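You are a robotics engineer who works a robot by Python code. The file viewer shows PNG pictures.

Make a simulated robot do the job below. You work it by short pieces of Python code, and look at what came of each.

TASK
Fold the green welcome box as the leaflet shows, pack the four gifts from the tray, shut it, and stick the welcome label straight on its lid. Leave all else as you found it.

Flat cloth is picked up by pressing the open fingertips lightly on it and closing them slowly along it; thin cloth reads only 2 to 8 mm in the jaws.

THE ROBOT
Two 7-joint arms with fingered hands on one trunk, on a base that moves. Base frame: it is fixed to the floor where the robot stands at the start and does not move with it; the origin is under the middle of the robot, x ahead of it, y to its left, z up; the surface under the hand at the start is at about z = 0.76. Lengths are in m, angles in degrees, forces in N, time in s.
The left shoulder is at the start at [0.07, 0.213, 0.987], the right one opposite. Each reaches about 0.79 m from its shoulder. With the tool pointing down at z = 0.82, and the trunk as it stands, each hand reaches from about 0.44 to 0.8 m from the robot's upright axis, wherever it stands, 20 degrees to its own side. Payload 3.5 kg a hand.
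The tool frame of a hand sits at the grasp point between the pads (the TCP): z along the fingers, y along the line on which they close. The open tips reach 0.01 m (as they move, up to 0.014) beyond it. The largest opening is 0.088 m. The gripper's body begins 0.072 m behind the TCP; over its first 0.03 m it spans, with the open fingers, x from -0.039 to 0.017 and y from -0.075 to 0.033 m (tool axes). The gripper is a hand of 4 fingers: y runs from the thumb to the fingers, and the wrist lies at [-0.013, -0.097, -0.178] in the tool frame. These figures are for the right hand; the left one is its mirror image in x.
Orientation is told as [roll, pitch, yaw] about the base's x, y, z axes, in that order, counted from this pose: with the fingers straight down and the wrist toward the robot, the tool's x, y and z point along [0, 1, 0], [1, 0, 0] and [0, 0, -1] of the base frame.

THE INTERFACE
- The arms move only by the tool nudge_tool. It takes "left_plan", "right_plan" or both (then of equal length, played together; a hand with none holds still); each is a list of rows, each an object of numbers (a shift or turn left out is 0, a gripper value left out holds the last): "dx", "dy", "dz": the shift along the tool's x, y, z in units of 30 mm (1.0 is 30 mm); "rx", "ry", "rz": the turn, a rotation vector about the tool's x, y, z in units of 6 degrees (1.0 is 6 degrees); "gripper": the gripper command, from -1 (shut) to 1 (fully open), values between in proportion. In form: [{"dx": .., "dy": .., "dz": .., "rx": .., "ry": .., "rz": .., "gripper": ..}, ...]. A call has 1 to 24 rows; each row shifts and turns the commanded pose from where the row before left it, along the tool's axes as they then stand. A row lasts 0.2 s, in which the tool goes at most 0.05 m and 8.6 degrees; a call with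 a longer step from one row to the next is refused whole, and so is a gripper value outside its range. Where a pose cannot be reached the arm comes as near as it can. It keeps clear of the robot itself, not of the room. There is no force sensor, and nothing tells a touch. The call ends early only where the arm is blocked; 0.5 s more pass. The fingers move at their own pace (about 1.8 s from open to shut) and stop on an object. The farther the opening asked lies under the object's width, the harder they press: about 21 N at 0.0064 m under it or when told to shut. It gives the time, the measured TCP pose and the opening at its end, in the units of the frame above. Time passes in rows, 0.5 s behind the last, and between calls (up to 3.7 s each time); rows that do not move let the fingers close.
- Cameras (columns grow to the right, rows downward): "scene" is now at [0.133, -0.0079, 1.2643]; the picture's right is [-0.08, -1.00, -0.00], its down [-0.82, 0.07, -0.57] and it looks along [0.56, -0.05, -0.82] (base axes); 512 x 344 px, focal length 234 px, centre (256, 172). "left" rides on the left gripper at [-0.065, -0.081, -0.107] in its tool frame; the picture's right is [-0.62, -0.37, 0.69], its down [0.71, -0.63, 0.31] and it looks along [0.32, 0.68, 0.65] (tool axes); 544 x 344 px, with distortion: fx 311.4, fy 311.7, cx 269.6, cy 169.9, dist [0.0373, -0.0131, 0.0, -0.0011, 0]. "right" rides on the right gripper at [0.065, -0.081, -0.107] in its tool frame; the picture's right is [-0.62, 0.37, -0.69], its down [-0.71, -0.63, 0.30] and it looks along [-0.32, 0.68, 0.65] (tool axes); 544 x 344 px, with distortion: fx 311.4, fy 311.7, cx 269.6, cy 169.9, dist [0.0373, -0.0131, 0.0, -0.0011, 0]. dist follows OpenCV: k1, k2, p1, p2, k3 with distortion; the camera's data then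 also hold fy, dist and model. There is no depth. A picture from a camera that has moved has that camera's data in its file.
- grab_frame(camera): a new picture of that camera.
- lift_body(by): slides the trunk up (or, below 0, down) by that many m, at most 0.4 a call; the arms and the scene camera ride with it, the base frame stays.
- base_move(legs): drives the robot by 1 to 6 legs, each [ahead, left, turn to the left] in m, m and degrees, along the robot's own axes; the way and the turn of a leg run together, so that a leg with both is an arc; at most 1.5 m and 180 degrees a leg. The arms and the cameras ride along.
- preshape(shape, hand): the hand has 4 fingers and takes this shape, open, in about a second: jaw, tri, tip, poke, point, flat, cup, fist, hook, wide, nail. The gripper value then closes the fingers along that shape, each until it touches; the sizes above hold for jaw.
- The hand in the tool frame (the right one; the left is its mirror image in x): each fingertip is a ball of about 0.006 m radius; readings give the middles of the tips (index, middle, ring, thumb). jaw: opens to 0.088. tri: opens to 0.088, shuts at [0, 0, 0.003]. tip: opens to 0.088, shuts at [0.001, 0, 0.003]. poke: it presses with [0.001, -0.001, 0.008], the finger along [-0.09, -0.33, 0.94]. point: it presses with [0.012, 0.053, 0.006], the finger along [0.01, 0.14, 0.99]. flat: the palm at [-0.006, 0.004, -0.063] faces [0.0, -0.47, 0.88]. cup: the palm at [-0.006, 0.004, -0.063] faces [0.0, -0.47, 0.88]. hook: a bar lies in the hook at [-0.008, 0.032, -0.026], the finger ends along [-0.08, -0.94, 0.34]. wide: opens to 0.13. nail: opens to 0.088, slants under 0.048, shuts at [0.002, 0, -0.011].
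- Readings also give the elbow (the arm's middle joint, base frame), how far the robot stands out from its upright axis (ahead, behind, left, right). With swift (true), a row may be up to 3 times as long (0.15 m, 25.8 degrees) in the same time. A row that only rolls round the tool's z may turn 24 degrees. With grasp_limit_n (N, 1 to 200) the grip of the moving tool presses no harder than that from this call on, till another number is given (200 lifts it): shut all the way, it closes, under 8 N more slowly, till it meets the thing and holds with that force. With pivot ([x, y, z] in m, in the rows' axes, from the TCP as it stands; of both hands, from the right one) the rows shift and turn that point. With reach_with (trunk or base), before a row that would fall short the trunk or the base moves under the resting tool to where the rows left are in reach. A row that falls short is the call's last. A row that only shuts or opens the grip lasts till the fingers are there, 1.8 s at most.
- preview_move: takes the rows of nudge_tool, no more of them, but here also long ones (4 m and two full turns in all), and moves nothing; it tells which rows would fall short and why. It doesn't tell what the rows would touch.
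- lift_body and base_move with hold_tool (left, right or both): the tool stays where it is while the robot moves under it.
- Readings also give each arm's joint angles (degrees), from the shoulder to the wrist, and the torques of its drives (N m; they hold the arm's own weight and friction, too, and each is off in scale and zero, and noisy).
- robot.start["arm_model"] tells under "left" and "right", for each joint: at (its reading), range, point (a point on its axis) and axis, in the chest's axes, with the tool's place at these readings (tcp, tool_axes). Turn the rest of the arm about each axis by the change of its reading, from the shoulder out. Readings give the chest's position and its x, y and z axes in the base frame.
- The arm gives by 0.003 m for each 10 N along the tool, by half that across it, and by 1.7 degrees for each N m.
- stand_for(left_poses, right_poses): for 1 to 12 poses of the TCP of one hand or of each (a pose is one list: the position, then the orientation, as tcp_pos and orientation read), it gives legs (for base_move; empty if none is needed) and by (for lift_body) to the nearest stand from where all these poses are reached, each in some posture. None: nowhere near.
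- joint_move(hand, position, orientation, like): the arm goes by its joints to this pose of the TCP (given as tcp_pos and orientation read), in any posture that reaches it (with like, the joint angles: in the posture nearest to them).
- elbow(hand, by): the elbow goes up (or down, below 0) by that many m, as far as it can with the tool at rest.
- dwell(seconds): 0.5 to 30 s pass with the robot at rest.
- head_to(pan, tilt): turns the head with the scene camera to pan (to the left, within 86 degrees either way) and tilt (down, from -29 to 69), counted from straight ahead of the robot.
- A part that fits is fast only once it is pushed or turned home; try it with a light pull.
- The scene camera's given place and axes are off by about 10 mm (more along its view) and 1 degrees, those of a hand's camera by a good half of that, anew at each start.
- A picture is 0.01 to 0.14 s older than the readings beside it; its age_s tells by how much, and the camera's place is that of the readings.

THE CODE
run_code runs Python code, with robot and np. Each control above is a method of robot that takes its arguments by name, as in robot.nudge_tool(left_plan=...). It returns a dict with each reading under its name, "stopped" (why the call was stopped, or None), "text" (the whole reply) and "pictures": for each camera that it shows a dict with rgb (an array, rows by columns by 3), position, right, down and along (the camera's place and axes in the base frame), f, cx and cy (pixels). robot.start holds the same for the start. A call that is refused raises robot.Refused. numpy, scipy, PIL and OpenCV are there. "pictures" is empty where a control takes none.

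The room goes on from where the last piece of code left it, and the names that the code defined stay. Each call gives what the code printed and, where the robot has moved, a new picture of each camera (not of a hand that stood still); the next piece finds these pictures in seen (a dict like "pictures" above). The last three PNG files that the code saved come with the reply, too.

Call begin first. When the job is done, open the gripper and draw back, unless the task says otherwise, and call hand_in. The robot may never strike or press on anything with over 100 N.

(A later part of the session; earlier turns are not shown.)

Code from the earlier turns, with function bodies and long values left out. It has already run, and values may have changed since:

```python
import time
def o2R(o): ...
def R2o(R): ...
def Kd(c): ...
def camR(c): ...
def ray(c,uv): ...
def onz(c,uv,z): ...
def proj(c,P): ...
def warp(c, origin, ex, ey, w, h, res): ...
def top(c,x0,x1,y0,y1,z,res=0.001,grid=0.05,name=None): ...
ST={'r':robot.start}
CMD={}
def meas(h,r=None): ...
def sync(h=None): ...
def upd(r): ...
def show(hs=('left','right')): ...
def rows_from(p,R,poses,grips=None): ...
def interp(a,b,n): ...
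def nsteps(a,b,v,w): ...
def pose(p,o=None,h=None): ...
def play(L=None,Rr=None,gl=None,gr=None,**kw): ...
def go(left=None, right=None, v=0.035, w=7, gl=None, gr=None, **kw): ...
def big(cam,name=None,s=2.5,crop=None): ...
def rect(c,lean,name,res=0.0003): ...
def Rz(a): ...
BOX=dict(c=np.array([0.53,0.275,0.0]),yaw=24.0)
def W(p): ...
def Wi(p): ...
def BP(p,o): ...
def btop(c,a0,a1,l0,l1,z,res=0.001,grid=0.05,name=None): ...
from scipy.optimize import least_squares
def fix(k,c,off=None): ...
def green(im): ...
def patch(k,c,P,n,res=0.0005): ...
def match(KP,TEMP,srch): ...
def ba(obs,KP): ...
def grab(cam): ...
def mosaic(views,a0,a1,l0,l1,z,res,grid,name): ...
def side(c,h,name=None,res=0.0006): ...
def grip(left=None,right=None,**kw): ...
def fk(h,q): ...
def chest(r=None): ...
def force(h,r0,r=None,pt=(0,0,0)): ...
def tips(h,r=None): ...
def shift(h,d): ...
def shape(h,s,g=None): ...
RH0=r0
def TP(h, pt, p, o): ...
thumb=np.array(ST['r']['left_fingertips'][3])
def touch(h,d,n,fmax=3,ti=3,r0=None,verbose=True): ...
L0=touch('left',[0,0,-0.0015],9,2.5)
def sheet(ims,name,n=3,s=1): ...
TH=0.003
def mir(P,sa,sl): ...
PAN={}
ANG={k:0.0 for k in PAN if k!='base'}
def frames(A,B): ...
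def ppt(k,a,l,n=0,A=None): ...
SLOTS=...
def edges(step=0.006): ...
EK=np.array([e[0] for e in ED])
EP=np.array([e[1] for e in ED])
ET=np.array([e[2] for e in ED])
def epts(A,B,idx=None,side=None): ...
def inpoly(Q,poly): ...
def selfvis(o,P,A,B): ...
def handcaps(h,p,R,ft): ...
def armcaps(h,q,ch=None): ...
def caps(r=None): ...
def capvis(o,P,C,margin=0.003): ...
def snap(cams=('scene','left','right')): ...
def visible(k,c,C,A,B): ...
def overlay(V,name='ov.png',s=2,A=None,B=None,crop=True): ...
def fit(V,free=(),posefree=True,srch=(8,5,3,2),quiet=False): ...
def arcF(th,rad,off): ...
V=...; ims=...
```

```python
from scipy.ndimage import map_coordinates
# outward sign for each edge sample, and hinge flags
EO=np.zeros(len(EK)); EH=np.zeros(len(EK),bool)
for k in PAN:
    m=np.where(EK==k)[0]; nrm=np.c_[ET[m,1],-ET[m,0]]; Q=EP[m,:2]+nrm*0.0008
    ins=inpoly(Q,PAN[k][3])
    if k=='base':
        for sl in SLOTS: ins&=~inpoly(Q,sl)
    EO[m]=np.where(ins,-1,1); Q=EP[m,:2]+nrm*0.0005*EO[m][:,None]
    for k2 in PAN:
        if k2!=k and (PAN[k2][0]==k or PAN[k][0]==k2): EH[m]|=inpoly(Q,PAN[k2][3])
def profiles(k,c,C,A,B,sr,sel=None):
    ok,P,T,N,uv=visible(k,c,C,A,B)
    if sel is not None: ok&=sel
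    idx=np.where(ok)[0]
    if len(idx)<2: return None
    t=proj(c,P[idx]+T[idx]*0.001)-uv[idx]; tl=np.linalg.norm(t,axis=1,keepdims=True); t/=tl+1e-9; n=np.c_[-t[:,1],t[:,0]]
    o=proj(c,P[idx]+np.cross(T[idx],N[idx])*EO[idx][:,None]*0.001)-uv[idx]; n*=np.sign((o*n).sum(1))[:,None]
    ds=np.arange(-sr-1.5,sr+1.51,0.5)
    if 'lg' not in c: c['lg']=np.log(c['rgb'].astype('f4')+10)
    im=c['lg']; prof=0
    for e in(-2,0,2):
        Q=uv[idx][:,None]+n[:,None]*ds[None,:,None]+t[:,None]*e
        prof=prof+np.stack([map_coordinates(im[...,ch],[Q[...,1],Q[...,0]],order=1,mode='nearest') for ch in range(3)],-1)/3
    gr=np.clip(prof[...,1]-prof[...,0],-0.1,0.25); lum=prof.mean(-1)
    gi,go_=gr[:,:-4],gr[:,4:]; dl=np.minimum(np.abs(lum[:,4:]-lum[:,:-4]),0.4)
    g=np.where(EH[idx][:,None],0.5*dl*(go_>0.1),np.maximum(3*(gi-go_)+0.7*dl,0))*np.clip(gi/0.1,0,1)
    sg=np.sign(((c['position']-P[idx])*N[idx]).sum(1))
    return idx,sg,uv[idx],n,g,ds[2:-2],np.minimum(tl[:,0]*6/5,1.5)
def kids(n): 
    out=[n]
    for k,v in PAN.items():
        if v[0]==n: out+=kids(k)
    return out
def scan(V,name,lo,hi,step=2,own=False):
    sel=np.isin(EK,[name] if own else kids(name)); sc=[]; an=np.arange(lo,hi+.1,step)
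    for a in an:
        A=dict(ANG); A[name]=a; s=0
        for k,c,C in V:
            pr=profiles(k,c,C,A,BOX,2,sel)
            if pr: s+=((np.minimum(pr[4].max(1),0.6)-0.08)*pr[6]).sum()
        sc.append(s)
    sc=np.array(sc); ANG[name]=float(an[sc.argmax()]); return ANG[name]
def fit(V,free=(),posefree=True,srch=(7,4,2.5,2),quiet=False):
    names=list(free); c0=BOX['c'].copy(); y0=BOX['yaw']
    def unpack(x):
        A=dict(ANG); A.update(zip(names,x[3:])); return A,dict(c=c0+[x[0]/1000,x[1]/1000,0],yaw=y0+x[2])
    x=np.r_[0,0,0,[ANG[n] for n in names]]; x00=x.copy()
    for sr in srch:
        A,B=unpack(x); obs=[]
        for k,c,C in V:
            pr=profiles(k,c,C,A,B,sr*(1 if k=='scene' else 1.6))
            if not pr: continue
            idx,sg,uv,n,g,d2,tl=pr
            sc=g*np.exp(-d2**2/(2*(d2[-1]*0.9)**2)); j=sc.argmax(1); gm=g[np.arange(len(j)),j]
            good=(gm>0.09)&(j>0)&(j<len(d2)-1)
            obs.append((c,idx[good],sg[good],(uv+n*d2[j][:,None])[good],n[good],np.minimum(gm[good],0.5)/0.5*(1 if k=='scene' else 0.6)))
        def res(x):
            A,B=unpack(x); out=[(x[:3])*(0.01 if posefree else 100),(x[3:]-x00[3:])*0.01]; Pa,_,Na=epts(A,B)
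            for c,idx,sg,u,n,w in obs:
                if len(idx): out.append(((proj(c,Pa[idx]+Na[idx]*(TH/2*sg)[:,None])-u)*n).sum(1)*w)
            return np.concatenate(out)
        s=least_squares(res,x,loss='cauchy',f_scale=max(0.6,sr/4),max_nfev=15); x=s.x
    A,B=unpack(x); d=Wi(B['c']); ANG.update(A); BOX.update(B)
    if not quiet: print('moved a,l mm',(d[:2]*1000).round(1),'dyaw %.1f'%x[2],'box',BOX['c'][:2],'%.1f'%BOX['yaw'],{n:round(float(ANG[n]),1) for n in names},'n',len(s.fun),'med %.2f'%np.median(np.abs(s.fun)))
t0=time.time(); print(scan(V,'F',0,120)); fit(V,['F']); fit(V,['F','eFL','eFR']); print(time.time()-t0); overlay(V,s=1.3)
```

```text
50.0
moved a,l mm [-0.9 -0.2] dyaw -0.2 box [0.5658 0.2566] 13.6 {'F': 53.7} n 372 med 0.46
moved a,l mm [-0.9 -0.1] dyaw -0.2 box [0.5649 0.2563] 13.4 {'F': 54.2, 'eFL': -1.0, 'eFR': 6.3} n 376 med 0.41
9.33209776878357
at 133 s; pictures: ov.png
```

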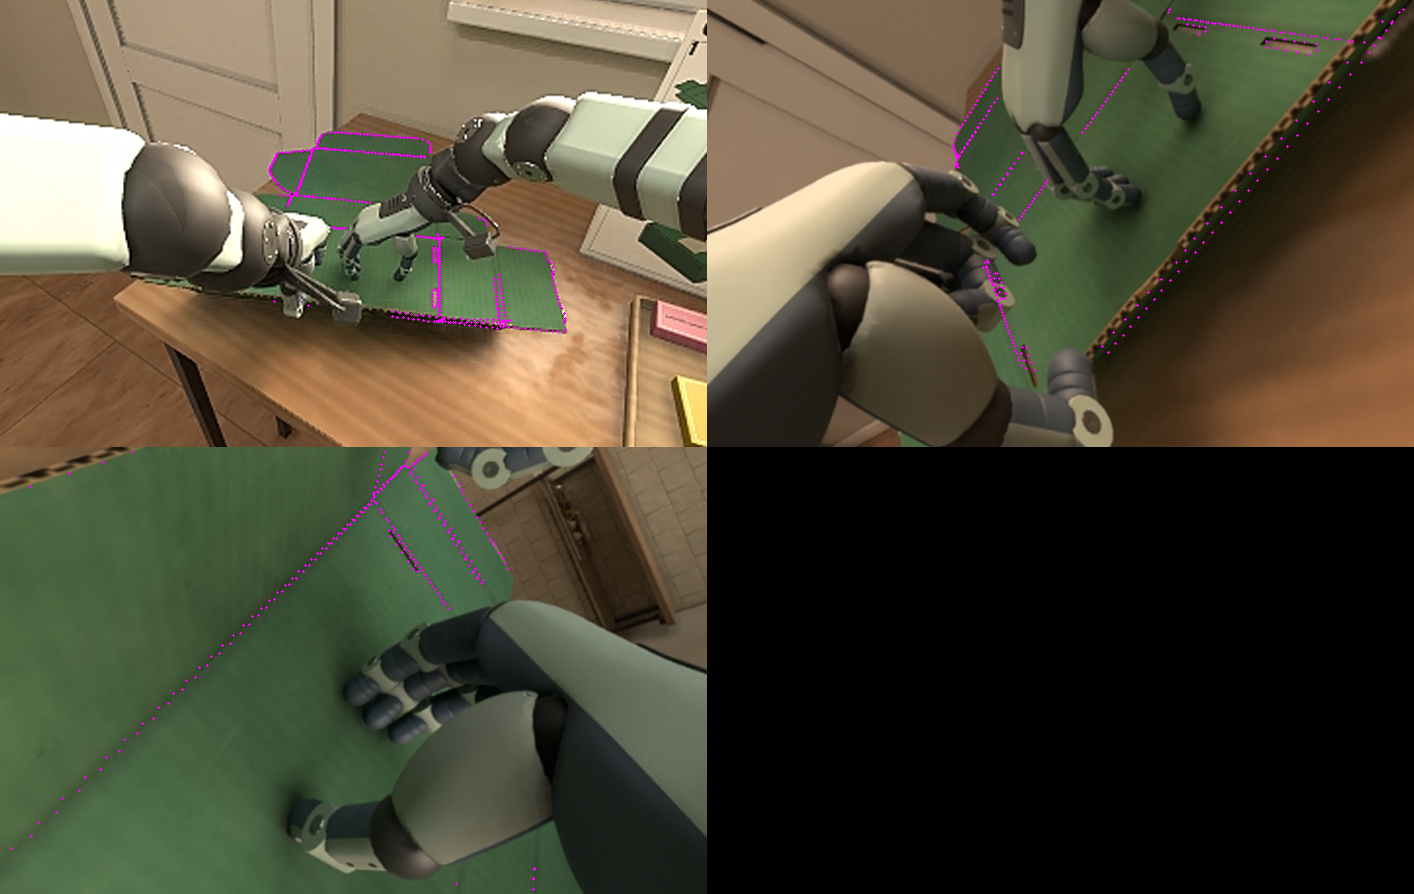

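```python
ANG.update(eFL=0,eFR=0,F=57)
go(left=TP('left',thumb,[-0.15,0.06,0.85],[0,-8,-5]),v=0.02)
def hold(h,a,l,yaw,press=0.0062,z0=0.80):
    # jaw half open, on the base
    go(**{h:[(CMD[h][0]+[0,0,0.025],CMD[h][1]),BP([a,l,z0],[0,0,yaw])]},v=0.02)
    go(**{h:BP([a,l,0.778],[0,0,yaw])},v=0.01); r0=ST['r']
    go(**{h:BP([a,l,0.7705-press],[0,0,yaw])},v=0.004); print('hold',force(h,r0).round(1),tips(h)[[0,1,3]].round(4).tolist()); return r0
RH0=hold('right',0.015,-0.04,75)
V=snap(); fit(V,['F']); overlay(V,s=1.3)
```

```text
hold [ 0.7  0.2 10.4] [[0.0163, -0.0094, 0.7684], [0.0304, -0.0123, 0.7681], [0.0068, -0.0656, 0.769]]
moved a,l mm [-0.2  0.8] dyaw 0.3 box [0.5645 0.2571] 13.7 {'F': 53.9} n 422 med 0.40
at 137 s; pictures: scene, right, left, ov.png
```

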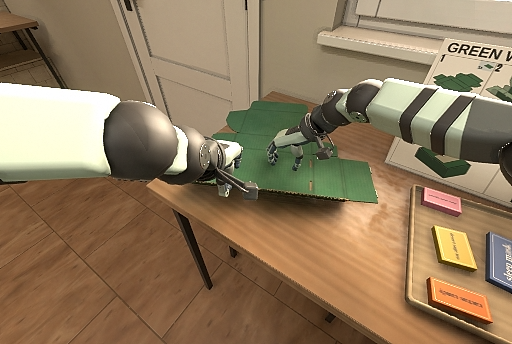

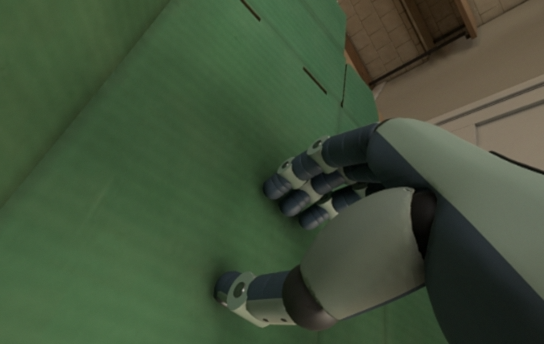

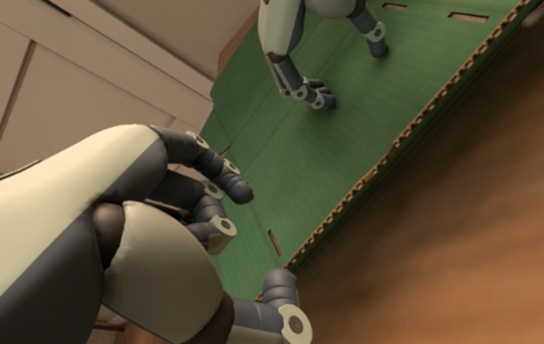

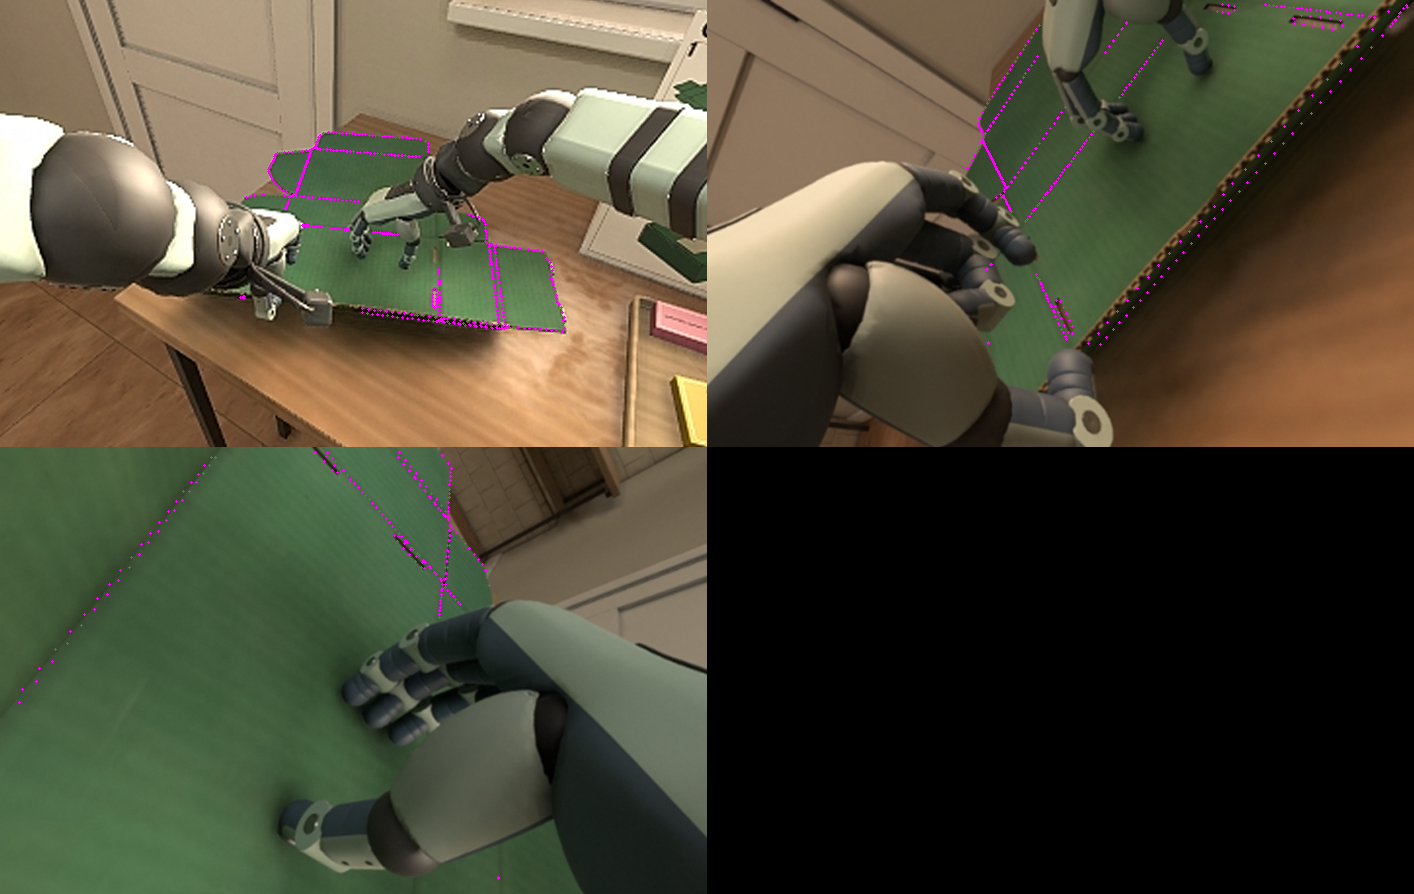

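```python
def pa(k,a,l,n=0,**ang):
    A=dict(ANG); A.update(ang); return ppt(k,a,l,n,A)
def Fpush(th): return TP('left',thumb,pa('F',-0.074-0.056,0.06,-0.0078,F=th),[0,-8,-5])
go(left=[TP('left',thumb,[-0.145,0.06,0.80],[0,-8,-5]),Fpush(45)],v=0.012)
go(left=[Fpush(t) for t in (55,65,75,85,95,103,110)],v=0.006)
V=snap(); print(scan(V,'F',95,120)); fit(V,['F']); print(tips('left')[3],force('left',L0).round(1),ST['r']['left_fingertips'][3]); V1=V
go(left=[Fpush(t) for t in (100,90,80,70)],v=0.004)
V=snap(); print(scan(V,'F',70,100)); fit(V,['F']); overlay(V,s=1.3)
```

```text
109.0
moved a,l mm [4.8 2.1] dyaw -2.6 box [0.5687 0.2603] 11.2 {'F': 103.2} n 459 med 0.34
[-0.0699  0.0543  0.8204] [-0.2  1.8 -5.9] [-0.0015, -0.0256, -0.0119]
72.0
moved a,l mm [-0.   0.4] dyaw -0.1 box [0.5686 0.2607] 11.1 {'F': 72.0} n 429 med 0.40
at 145 s; pictures: scene, left, ov.png
```

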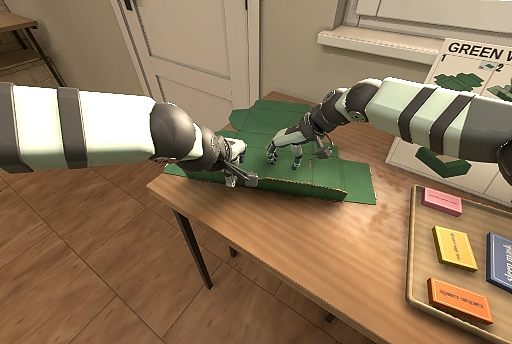

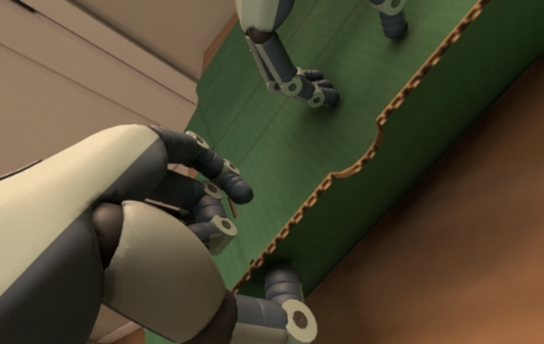

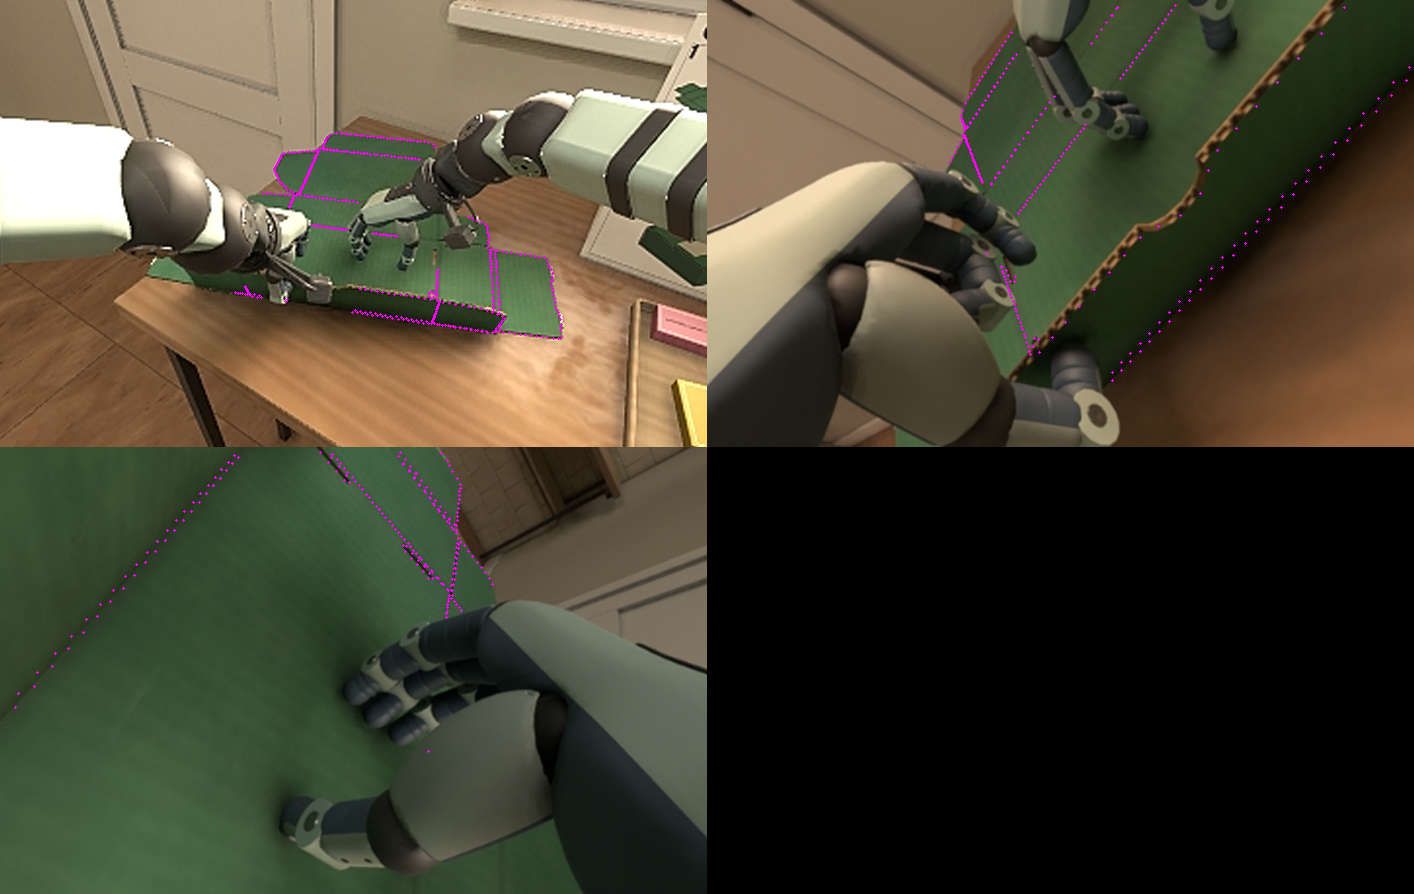

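```python
go(right=shift('right',[0,0,-0.002])); print(force('right',RH0))
def Fpush(th): return TP('left',thumb,pa('F',-0.074-0.056,0.05,-0.0078,F=th),[0,-8,-5])
go(left=[Fpush(t) for t in (80,90,100,108,115)],v=0.008)
V=snap(); print(scan(V,'F',100,124)); fit(V,['F']); print(tips('left')[3],force('left',L0).round(1),ST['r']['left_fingertips'][3])
if ANG['F']<114:
    go(left=Fpush(118),v=0.008)
    V=snap(); print(scan(V,'F',104,126)); fit(V,['F']); print(tips('left')[3],force('left',L0).round(1),ST['r']['left_fingertips'][3])
overlay(V[1:2],'a.png',s=1.3)
go(left=[Fpush(t) for t in (105,95,85,75,65)],v=0.004)
V=snap(); print(scan(V,'F',70,100)); fit(V,['F']); overlay(V[:2],s=1.3)
```

```text
[ 2.4999  2.5695 12.5556]
114.0
moved a,l mm [ 1.3 -0.6] dyaw -0.6 box [0.57   0.2604] 10.5 {'F': 113.0} n 451 med 0.46
[-0.0626  0.0478  0.8183] [-0.9  1.5 -6.5] [-0.0023, -0.0274, -0.0119]
118.0
moved a,l mm [-0.  -0.2] dyaw -0.0 box [0.57   0.2602] 10.5 {'F': 117.8} n 434 med 0.48
[-0.055   0.0446  0.8189] [-0.1  1.4 -6.6] [-0.0049, -0.0254, -0.012]
78.0
moved a,l mm [-0.  -0.4] dyaw -0.0 box [0.57   0.2598] 10.5 {'F': 78.3} n 402 med 0.42
at 152 s; pictures: scene, left, a.png, ov.png
```

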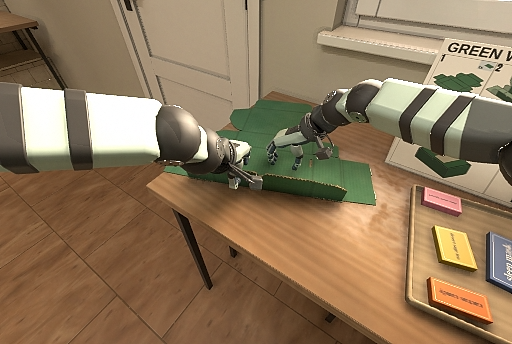

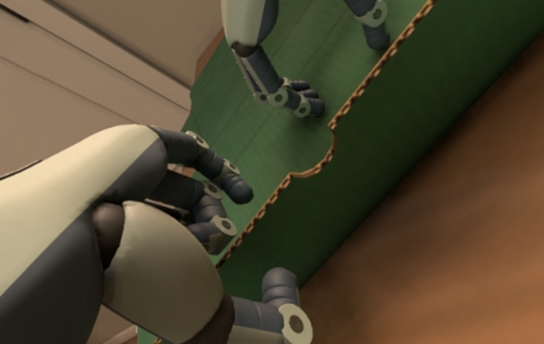

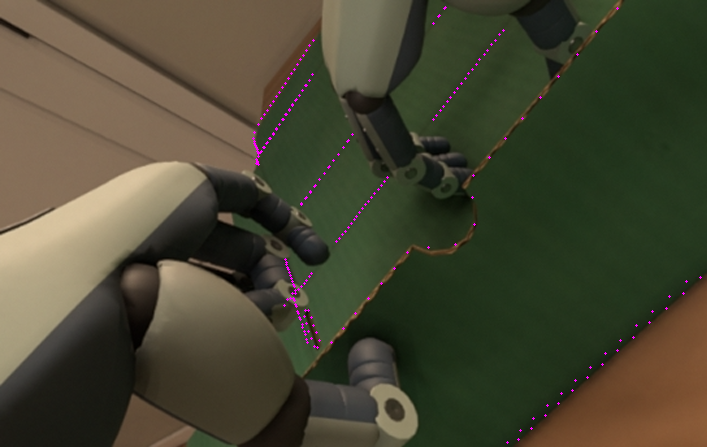

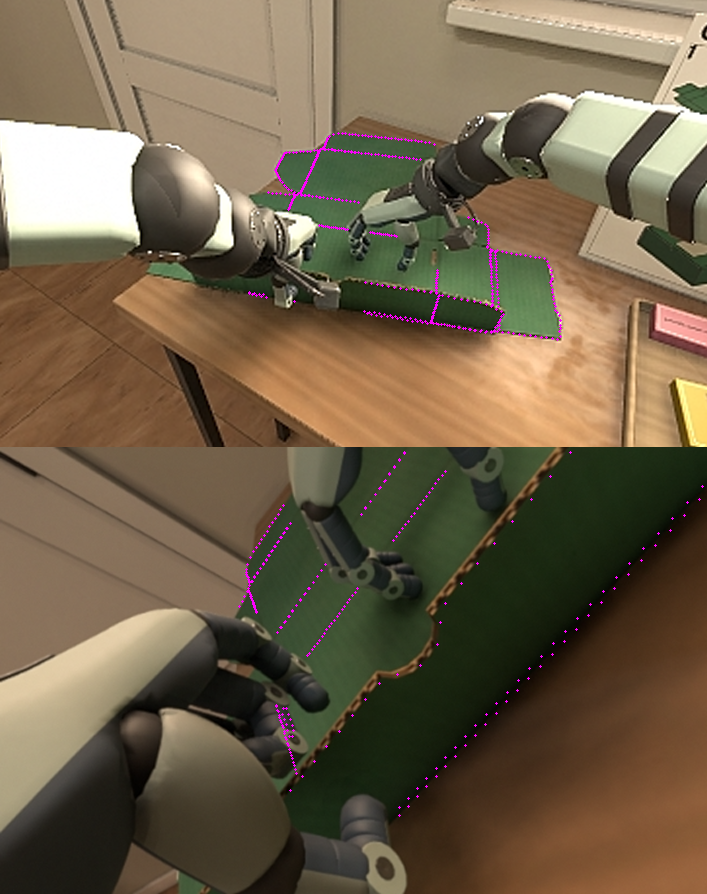

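```python
def Fpush(th): return TP('left',thumb,pa('F',-0.074-0.056,0.055,-0.0078,F=th),[0,-8,-5])
go(left=[Fpush(t) for t in (80,90,100,110,120,130)],v=0.01)
V=snap(); print(scan(V,'F',115,138)); fit(V,['F']); print(tips('left')[3],force('left',L0).round(1),ST['r']['left_fingertips'][3])
overlay(V[1:2],'a.png',s=1.3)
upd(robot.dwell(seconds=2))
go(left=[Fpush(t) for t in (120,110,100,90,80,68)],v=0.004)
V=snap(); print(scan(V,'F',70,100)); fit(V,['F']); overlay(V[:2],s=1.3)
upd(robot.dwell(seconds=10))
V=snap(); fit(V,['F'])
```

```text
133.0
moved a,l mm [2.5 1.3] dyaw -0.3 box [0.5723 0.2615] 10.2 {'F': 126.6} n 437 med 0.42
[-0.0484  0.0501  0.8138] [-1.7  1.1 -5.4] [-0.0016, -0.0268, -0.0111]
84.0
moved a,l mm [-0.8 -0.6] dyaw -0.3 box [0.5716 0.2608] 9.9 {'F': 84.4} n 408 med 0.41
moved a,l mm [-0.1  0.1] dyaw -0.0 box [0.5714 0.2609] 9.9 {'F': 84.3} n 413 med 0.41
at 170 s; pictures: scene, left, a.png, ov.png
```

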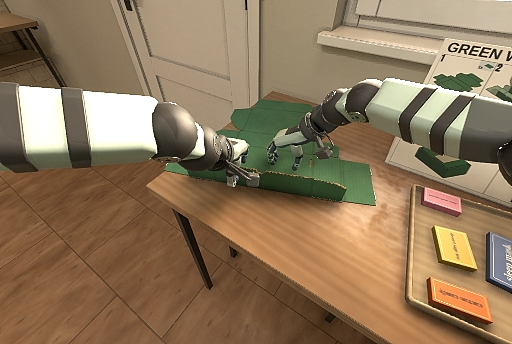

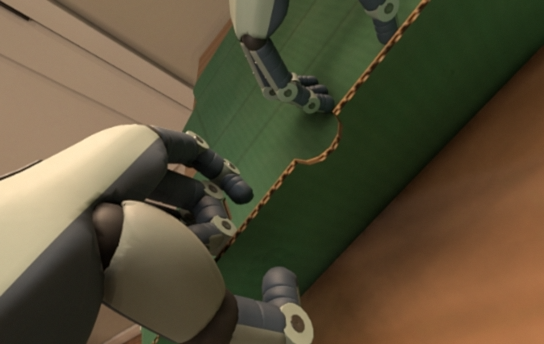

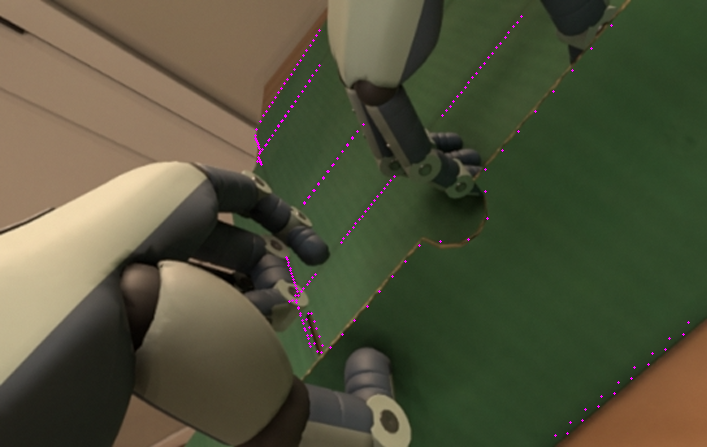

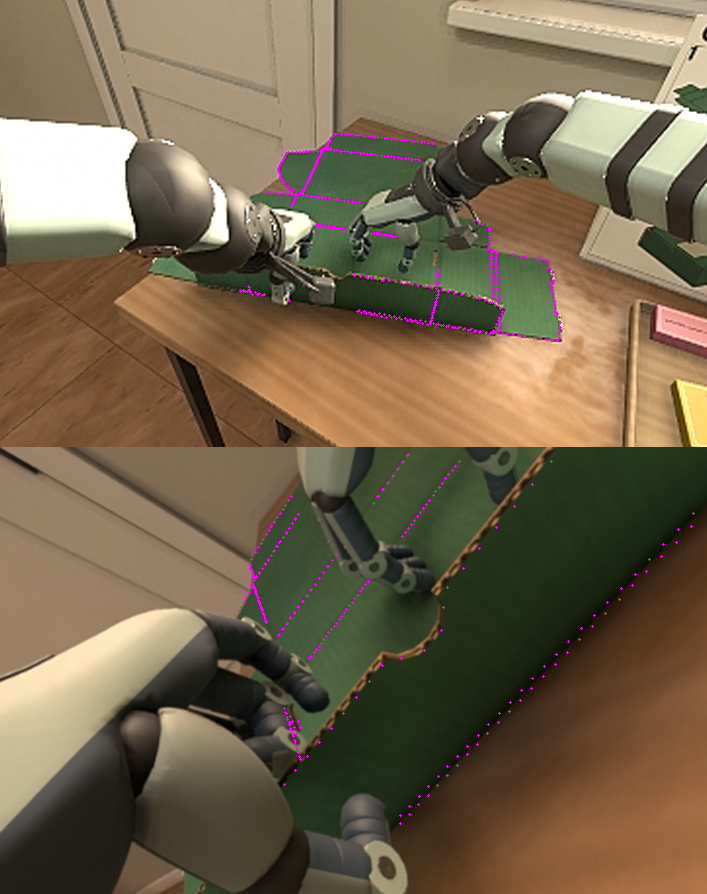

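```python
go(left=[Fpush(t) for t in (85,100,110,120,128,133)],v=0.01)
V=snap(); print(scan(V,'F',120,140)); fit(V,['F'])
go(left=[Fpush(t) for t in (120,110,100,90,80,72)],v=0.005)
go(left=TP('left',thumb,[-0.12,0.06,0.89],[0,-8,-5]),v=0.02)
V=snap(); print(scan(V,'F',76,100)); fit(V,['F'])
go(right=BP([0.0,-0.06,0.88],[0,0,70]),v=0.02)
go(left=BP([-0.05,0.2,0.92],[0,0,-35]),right=BP([-0.05,-0.2,0.92],[0,0,35]))
V=snap(); fit(V,['F','eFL','eFR','B']); overlay(V,s=1.3)
```

```text
134.0
moved a,l mm [ 0.3 -0.2] dyaw 0.3 box [0.5718 0.2607] 10.2 {'F': 132.7} n 451 med 0.33
90.0
moved a,l mm [-0.1  0.4] dyaw -0.0 box [0.5716 0.2611] 10.2 {'F': 90.1} n 613 med 0.41
moved a,l mm [-0.4 -0.6] dyaw -0.1 box [0.5712 0.2604] 10.0 {'F': 89.7, 'eFL': -0.2, 'eFR': -0.4, 'B': -0.3} n 940 med 0.22
at 180 s; pictures: scene, right, left, ov.png
```

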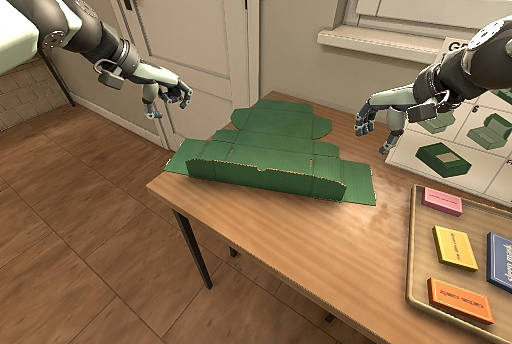

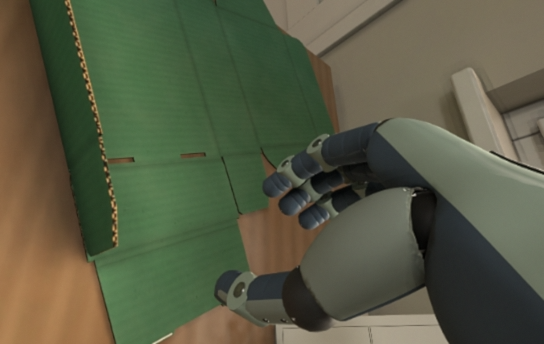

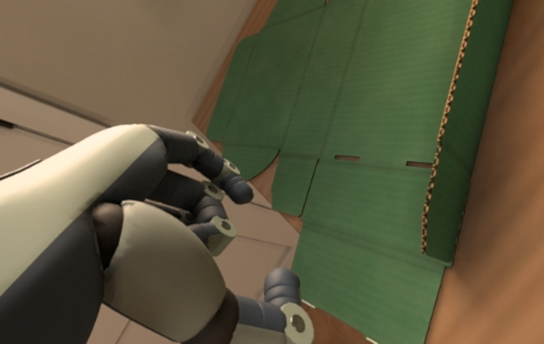

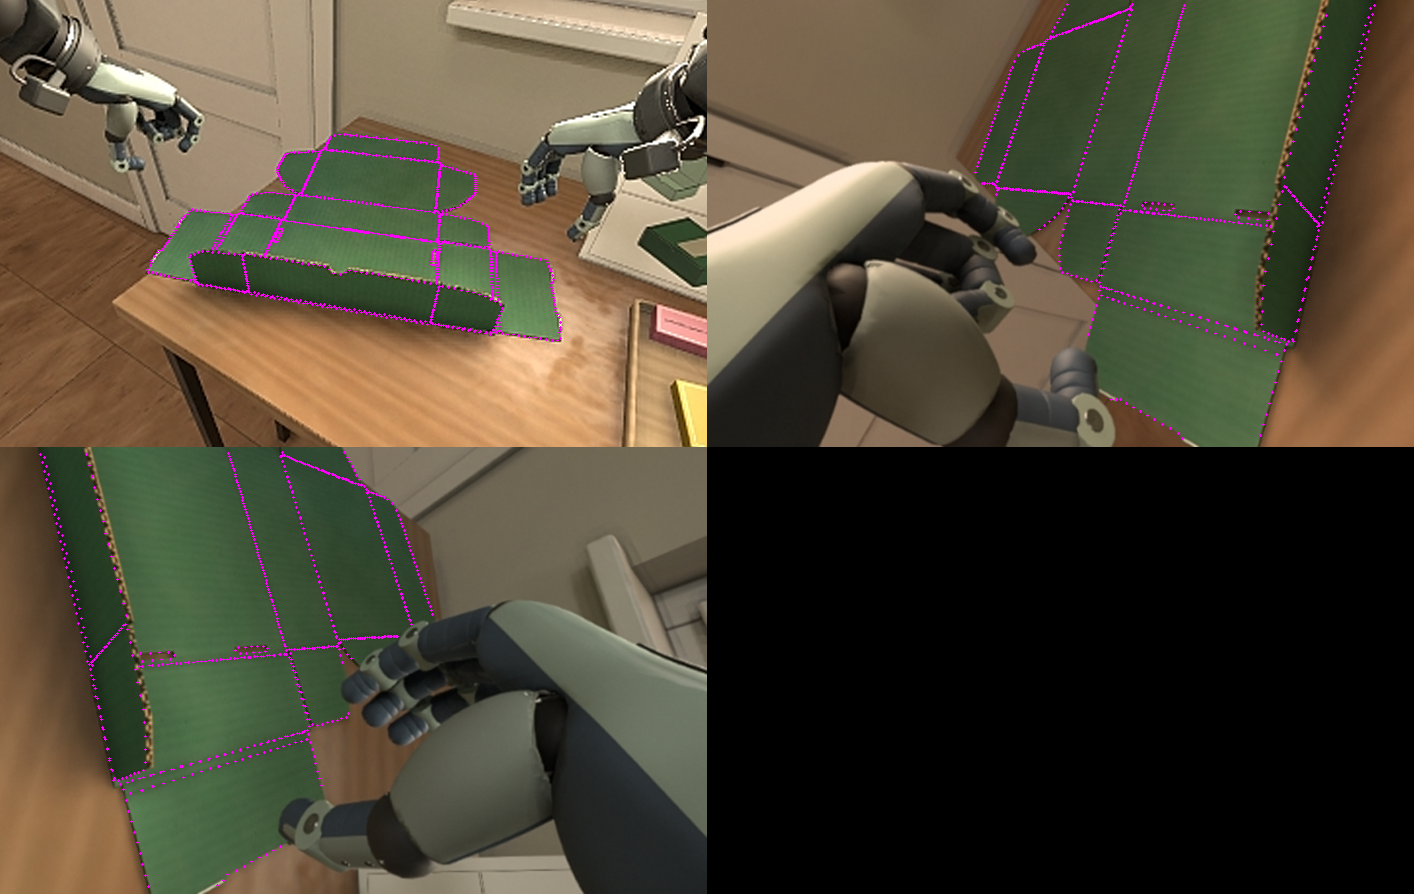

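```python
ANG.update(eFL=0,eFR=0,B=0)
go(left=BP([-0.12,0.33,0.95],[0,0,-25]))
grip(right=0.7); print(ST['r']['right_fingertips'])
RH0=hold('right',0.0,0.0,75,press=0.0030,z0=0.87)
def dragto(hs,c,yaw,v=0.008):
    c=np.r_[c,0]; Q=Rz(yaw-BOX['yaw'])
    go(**{h:(c+Q@(CMD[h][0]-BOX['c']),Q@CMD[h][1]) for h in hs},v=v,w=1.5); BOX.update(c=c,yaw=yaw)
dragto(['right'],[0.548,0.292],6.5)
V=snap(); fit(V,['F']); fit(V,['F']); overlay(V[:2],s=1.3); print(force('right',RH0),tips('right'))
```

```text
[[0.0051, 0.0433, 0.0024], [-0.0089, 0.043, 0.0027], [-0.0234, 0.0442, 0.0003], [-0.0001, -0.0435, 0.0021]]
hold [-0.8 -1.6  5.3] [[0.0047, 0.0457, 0.7706], [0.0182, 0.0419, 0.7703], [-0.0122, -0.0396, 0.7705]]
moved a,l mm [ 20.  -34.3] dyaw 3.5 box [0.5717 0.2602] 10.0 {'F': 89.1} n 695 med 0.23
moved a,l mm [-0.  -0.1] dyaw 0.0 box [0.5717 0.2601] 10.1 {'F': 90.6} n 713 med 0.37
[ 0.7359 -1.5488  5.0161] [[-0.0094  0.0795  0.7706]
 [ 0.0045  0.0743  0.7708]
 [ 0.0179  0.0713  0.7728]
 [-0.0319 -0.0045  0.7701]]
at 192 s; pictures: scene, right, left, ov.png
```

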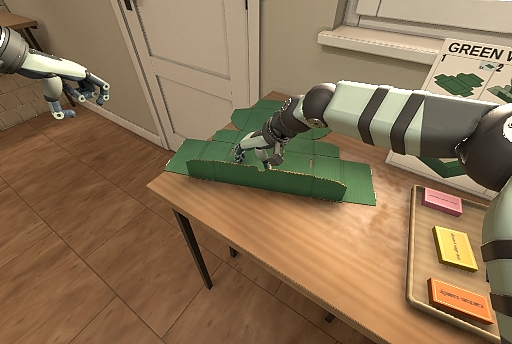

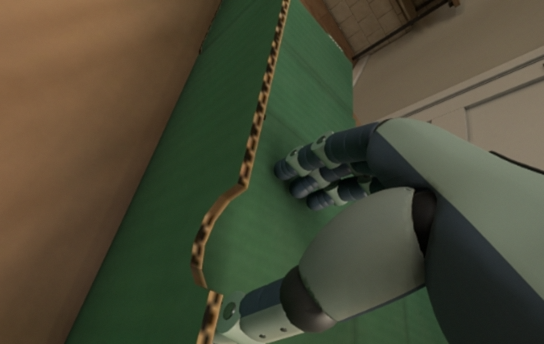

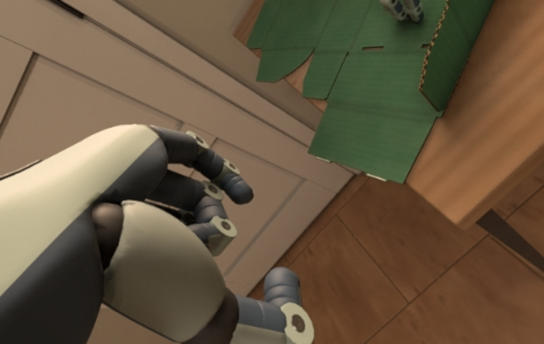

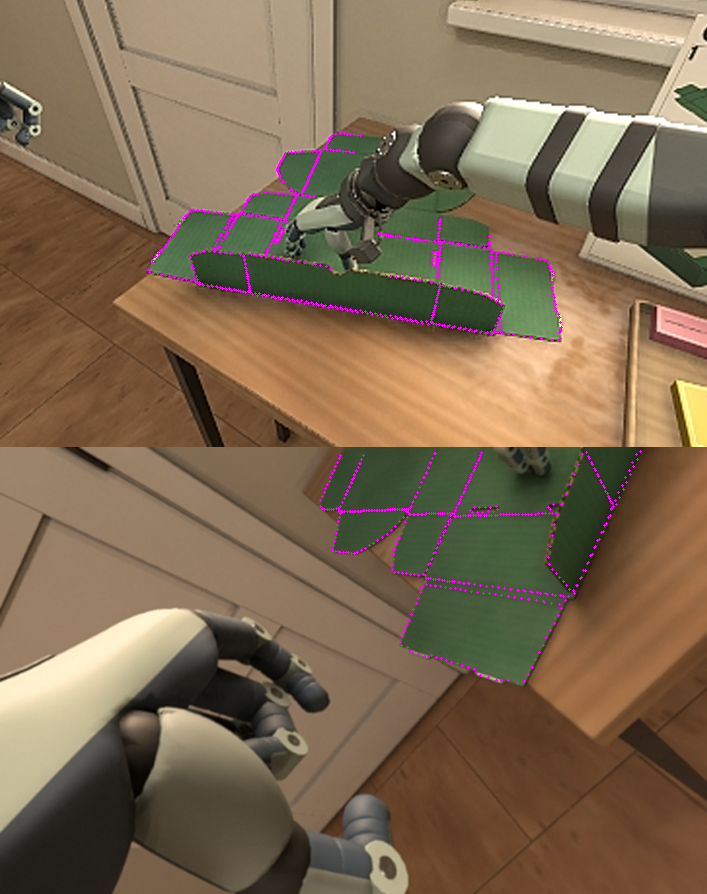

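```python
go(right=shift('right',[0,0,0.01]))
RH0=hold('right',0.01,-0.01,75,press=0.0055,z0=0.79)
b0=dict(BOX)
dragto(['right'],BOX['c'][:2]+[-0.008,0.012],BOX['yaw']-1)
V=snap(); fit(V,['F']); fit(V,['F']); print(b0,BOX); print(force('right',RH0),tips('right'))
```

```text
hold [-0.6 -0.6  7. ] [[0.0158, 0.0354, 0.7696], [0.0295, 0.0306, 0.7686], [-0.0016, -0.0498, 0.769]]
moved a,l mm [  5.3 -12.8] dyaw 0.9 box [0.5709 0.2602] 10.0 {'F': 89.7} n 791 med 0.25
moved a,l mm [ 0. -0.] dyaw 0.0 box [0.5709 0.2602] 10.0 {'F': 89.7} n 790 med 0.25
{'c': array([0.5717, 0.2601, 0.    ]), 'yaw': np.float64(10.076457219650722)} {'c': array([0.5709, 0.2602, 0.    ]), 'yaw': np.float64(10.025924261529992)}
[ 1.205  -1.4708  6.1778] [[ 0.0119  0.0473  0.7702]
 [ 0.0256  0.0422  0.7704]
 [ 0.0395  0.0404  0.7724]
 [-0.006  -0.0388  0.7695]]
at 197 s; pictures: scene, right
```

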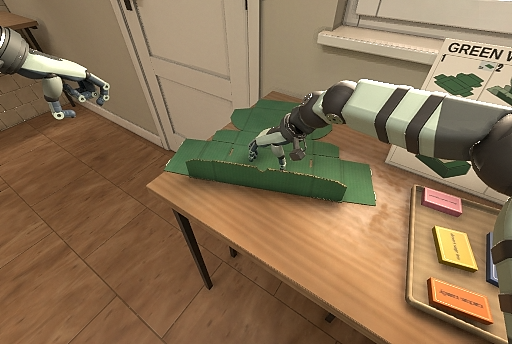

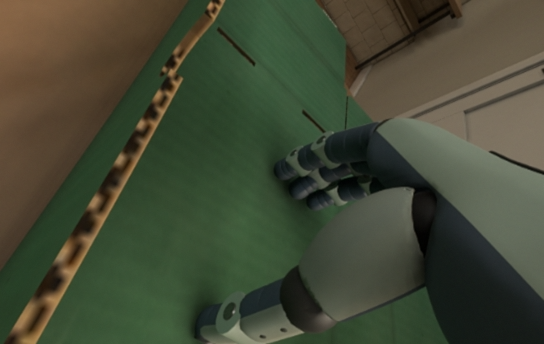

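```python
go(right=shift('right',[0,0,0.10]),v=0.02)
go(right=BP([-0.06,-0.22,0.93],[0,0,35]))
shape('left','jaw',0.0)
go(left=[BP([-0.074,0.04,0.90],[0,0,0])]); show(['left'])
go(left=[BP([-0.074,0.04,0.807],[0,0,0])],v=0.015)
grip(left=-0.6); grip(left=-1,grasp_limit_n=6)
print(ST['r']['left_finger_gap'],ST['r']['left_fingertips'])
V=snap(); fit(V,['F']); overlay(V,s=1.3)
```

```text
left p [0.4918 0.2831 0.9002] o [0.2, 0.2, 9.8] gap 0.0436 err [ 0.0007 -0.0037  0.0002] rerr [ 0.2  0.2 -0.2] q [146.3, 8.7, 55.8, 90.4, 49.8, -20.8, -17.5]
0.0 [[-0.0054, 0.0048, 0.0035], [0.01, 0.0042, 0.0029], [0.0227, 0.0045, 0.0014], [0.0001, -0.0068, 0.0033]]
moved a,l mm [0.4 1.1] dyaw 0.7 box [0.5711 0.2614] 10.7 {'F': 88.9} n 662 med 0.36
at 211 s; pictures: scene, right, left, ov.png
```

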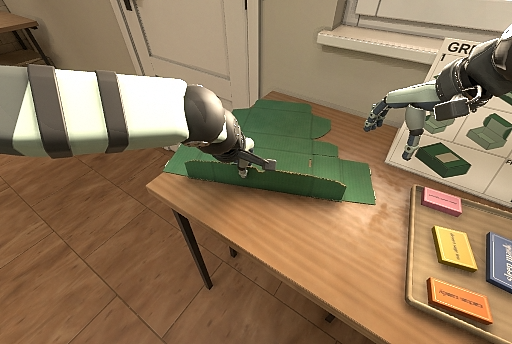

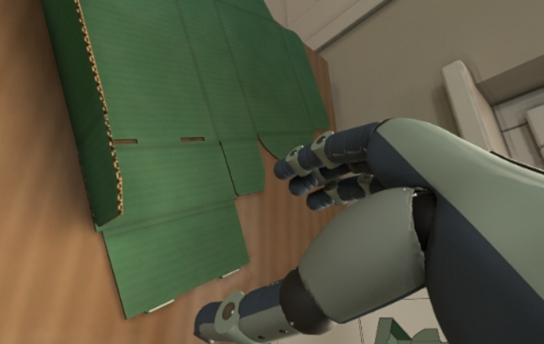

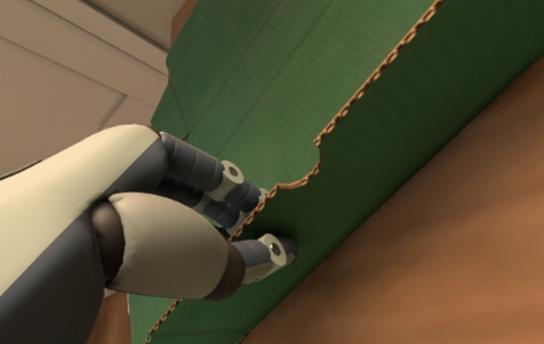

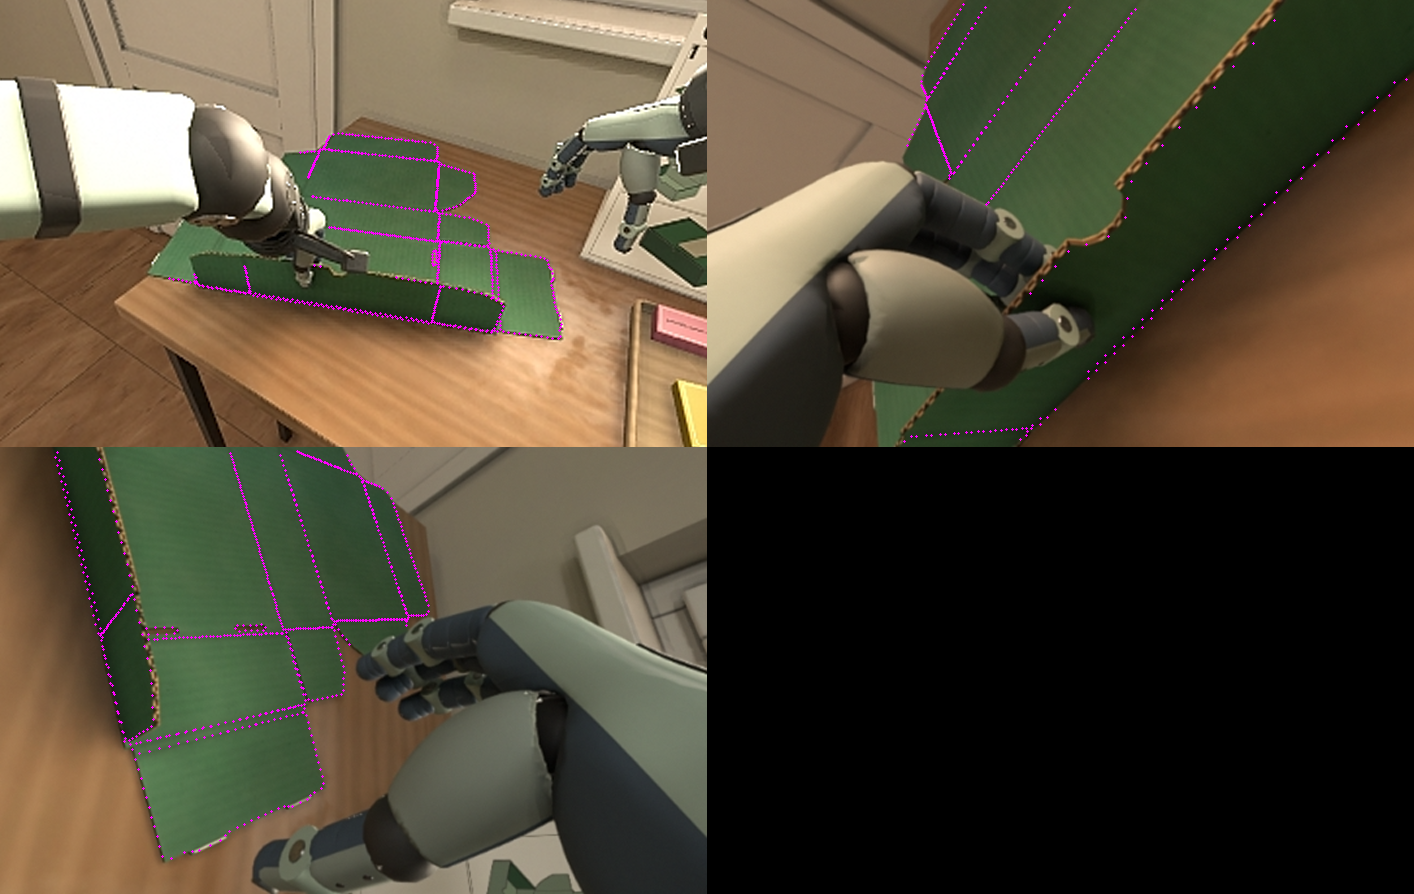

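```python
dragto(['left'],[0.515,0.32],3.0,v=0.006)
V=snap(); fit(V,['F']); fit(V,['F']); overlay(V,s=1.3); show(['left'])
```

```text
moved a,l mm [3.8 4.1] dyaw 3.3 box [0.5186 0.3243] 6.3 {'F': 88.3} n 660 med 0.32
moved a,l mm [-0. -0.] dyaw -0.0 box [0.5186 0.3243] 6.3 {'F': 88.2} n 660 med 0.31
left p [0.439  0.3549 0.8087] o [-0.1, 0.0, 2.5] gap 0.0 err [-0.0002 -0.001   0.0017] rerr [-0.1 -0.   0.2] q [142.3, 27.4, 47.8, 111.4, 40.3, -5.0, -27.8]
at 214 s; pictures: scene, left, ov.png
```

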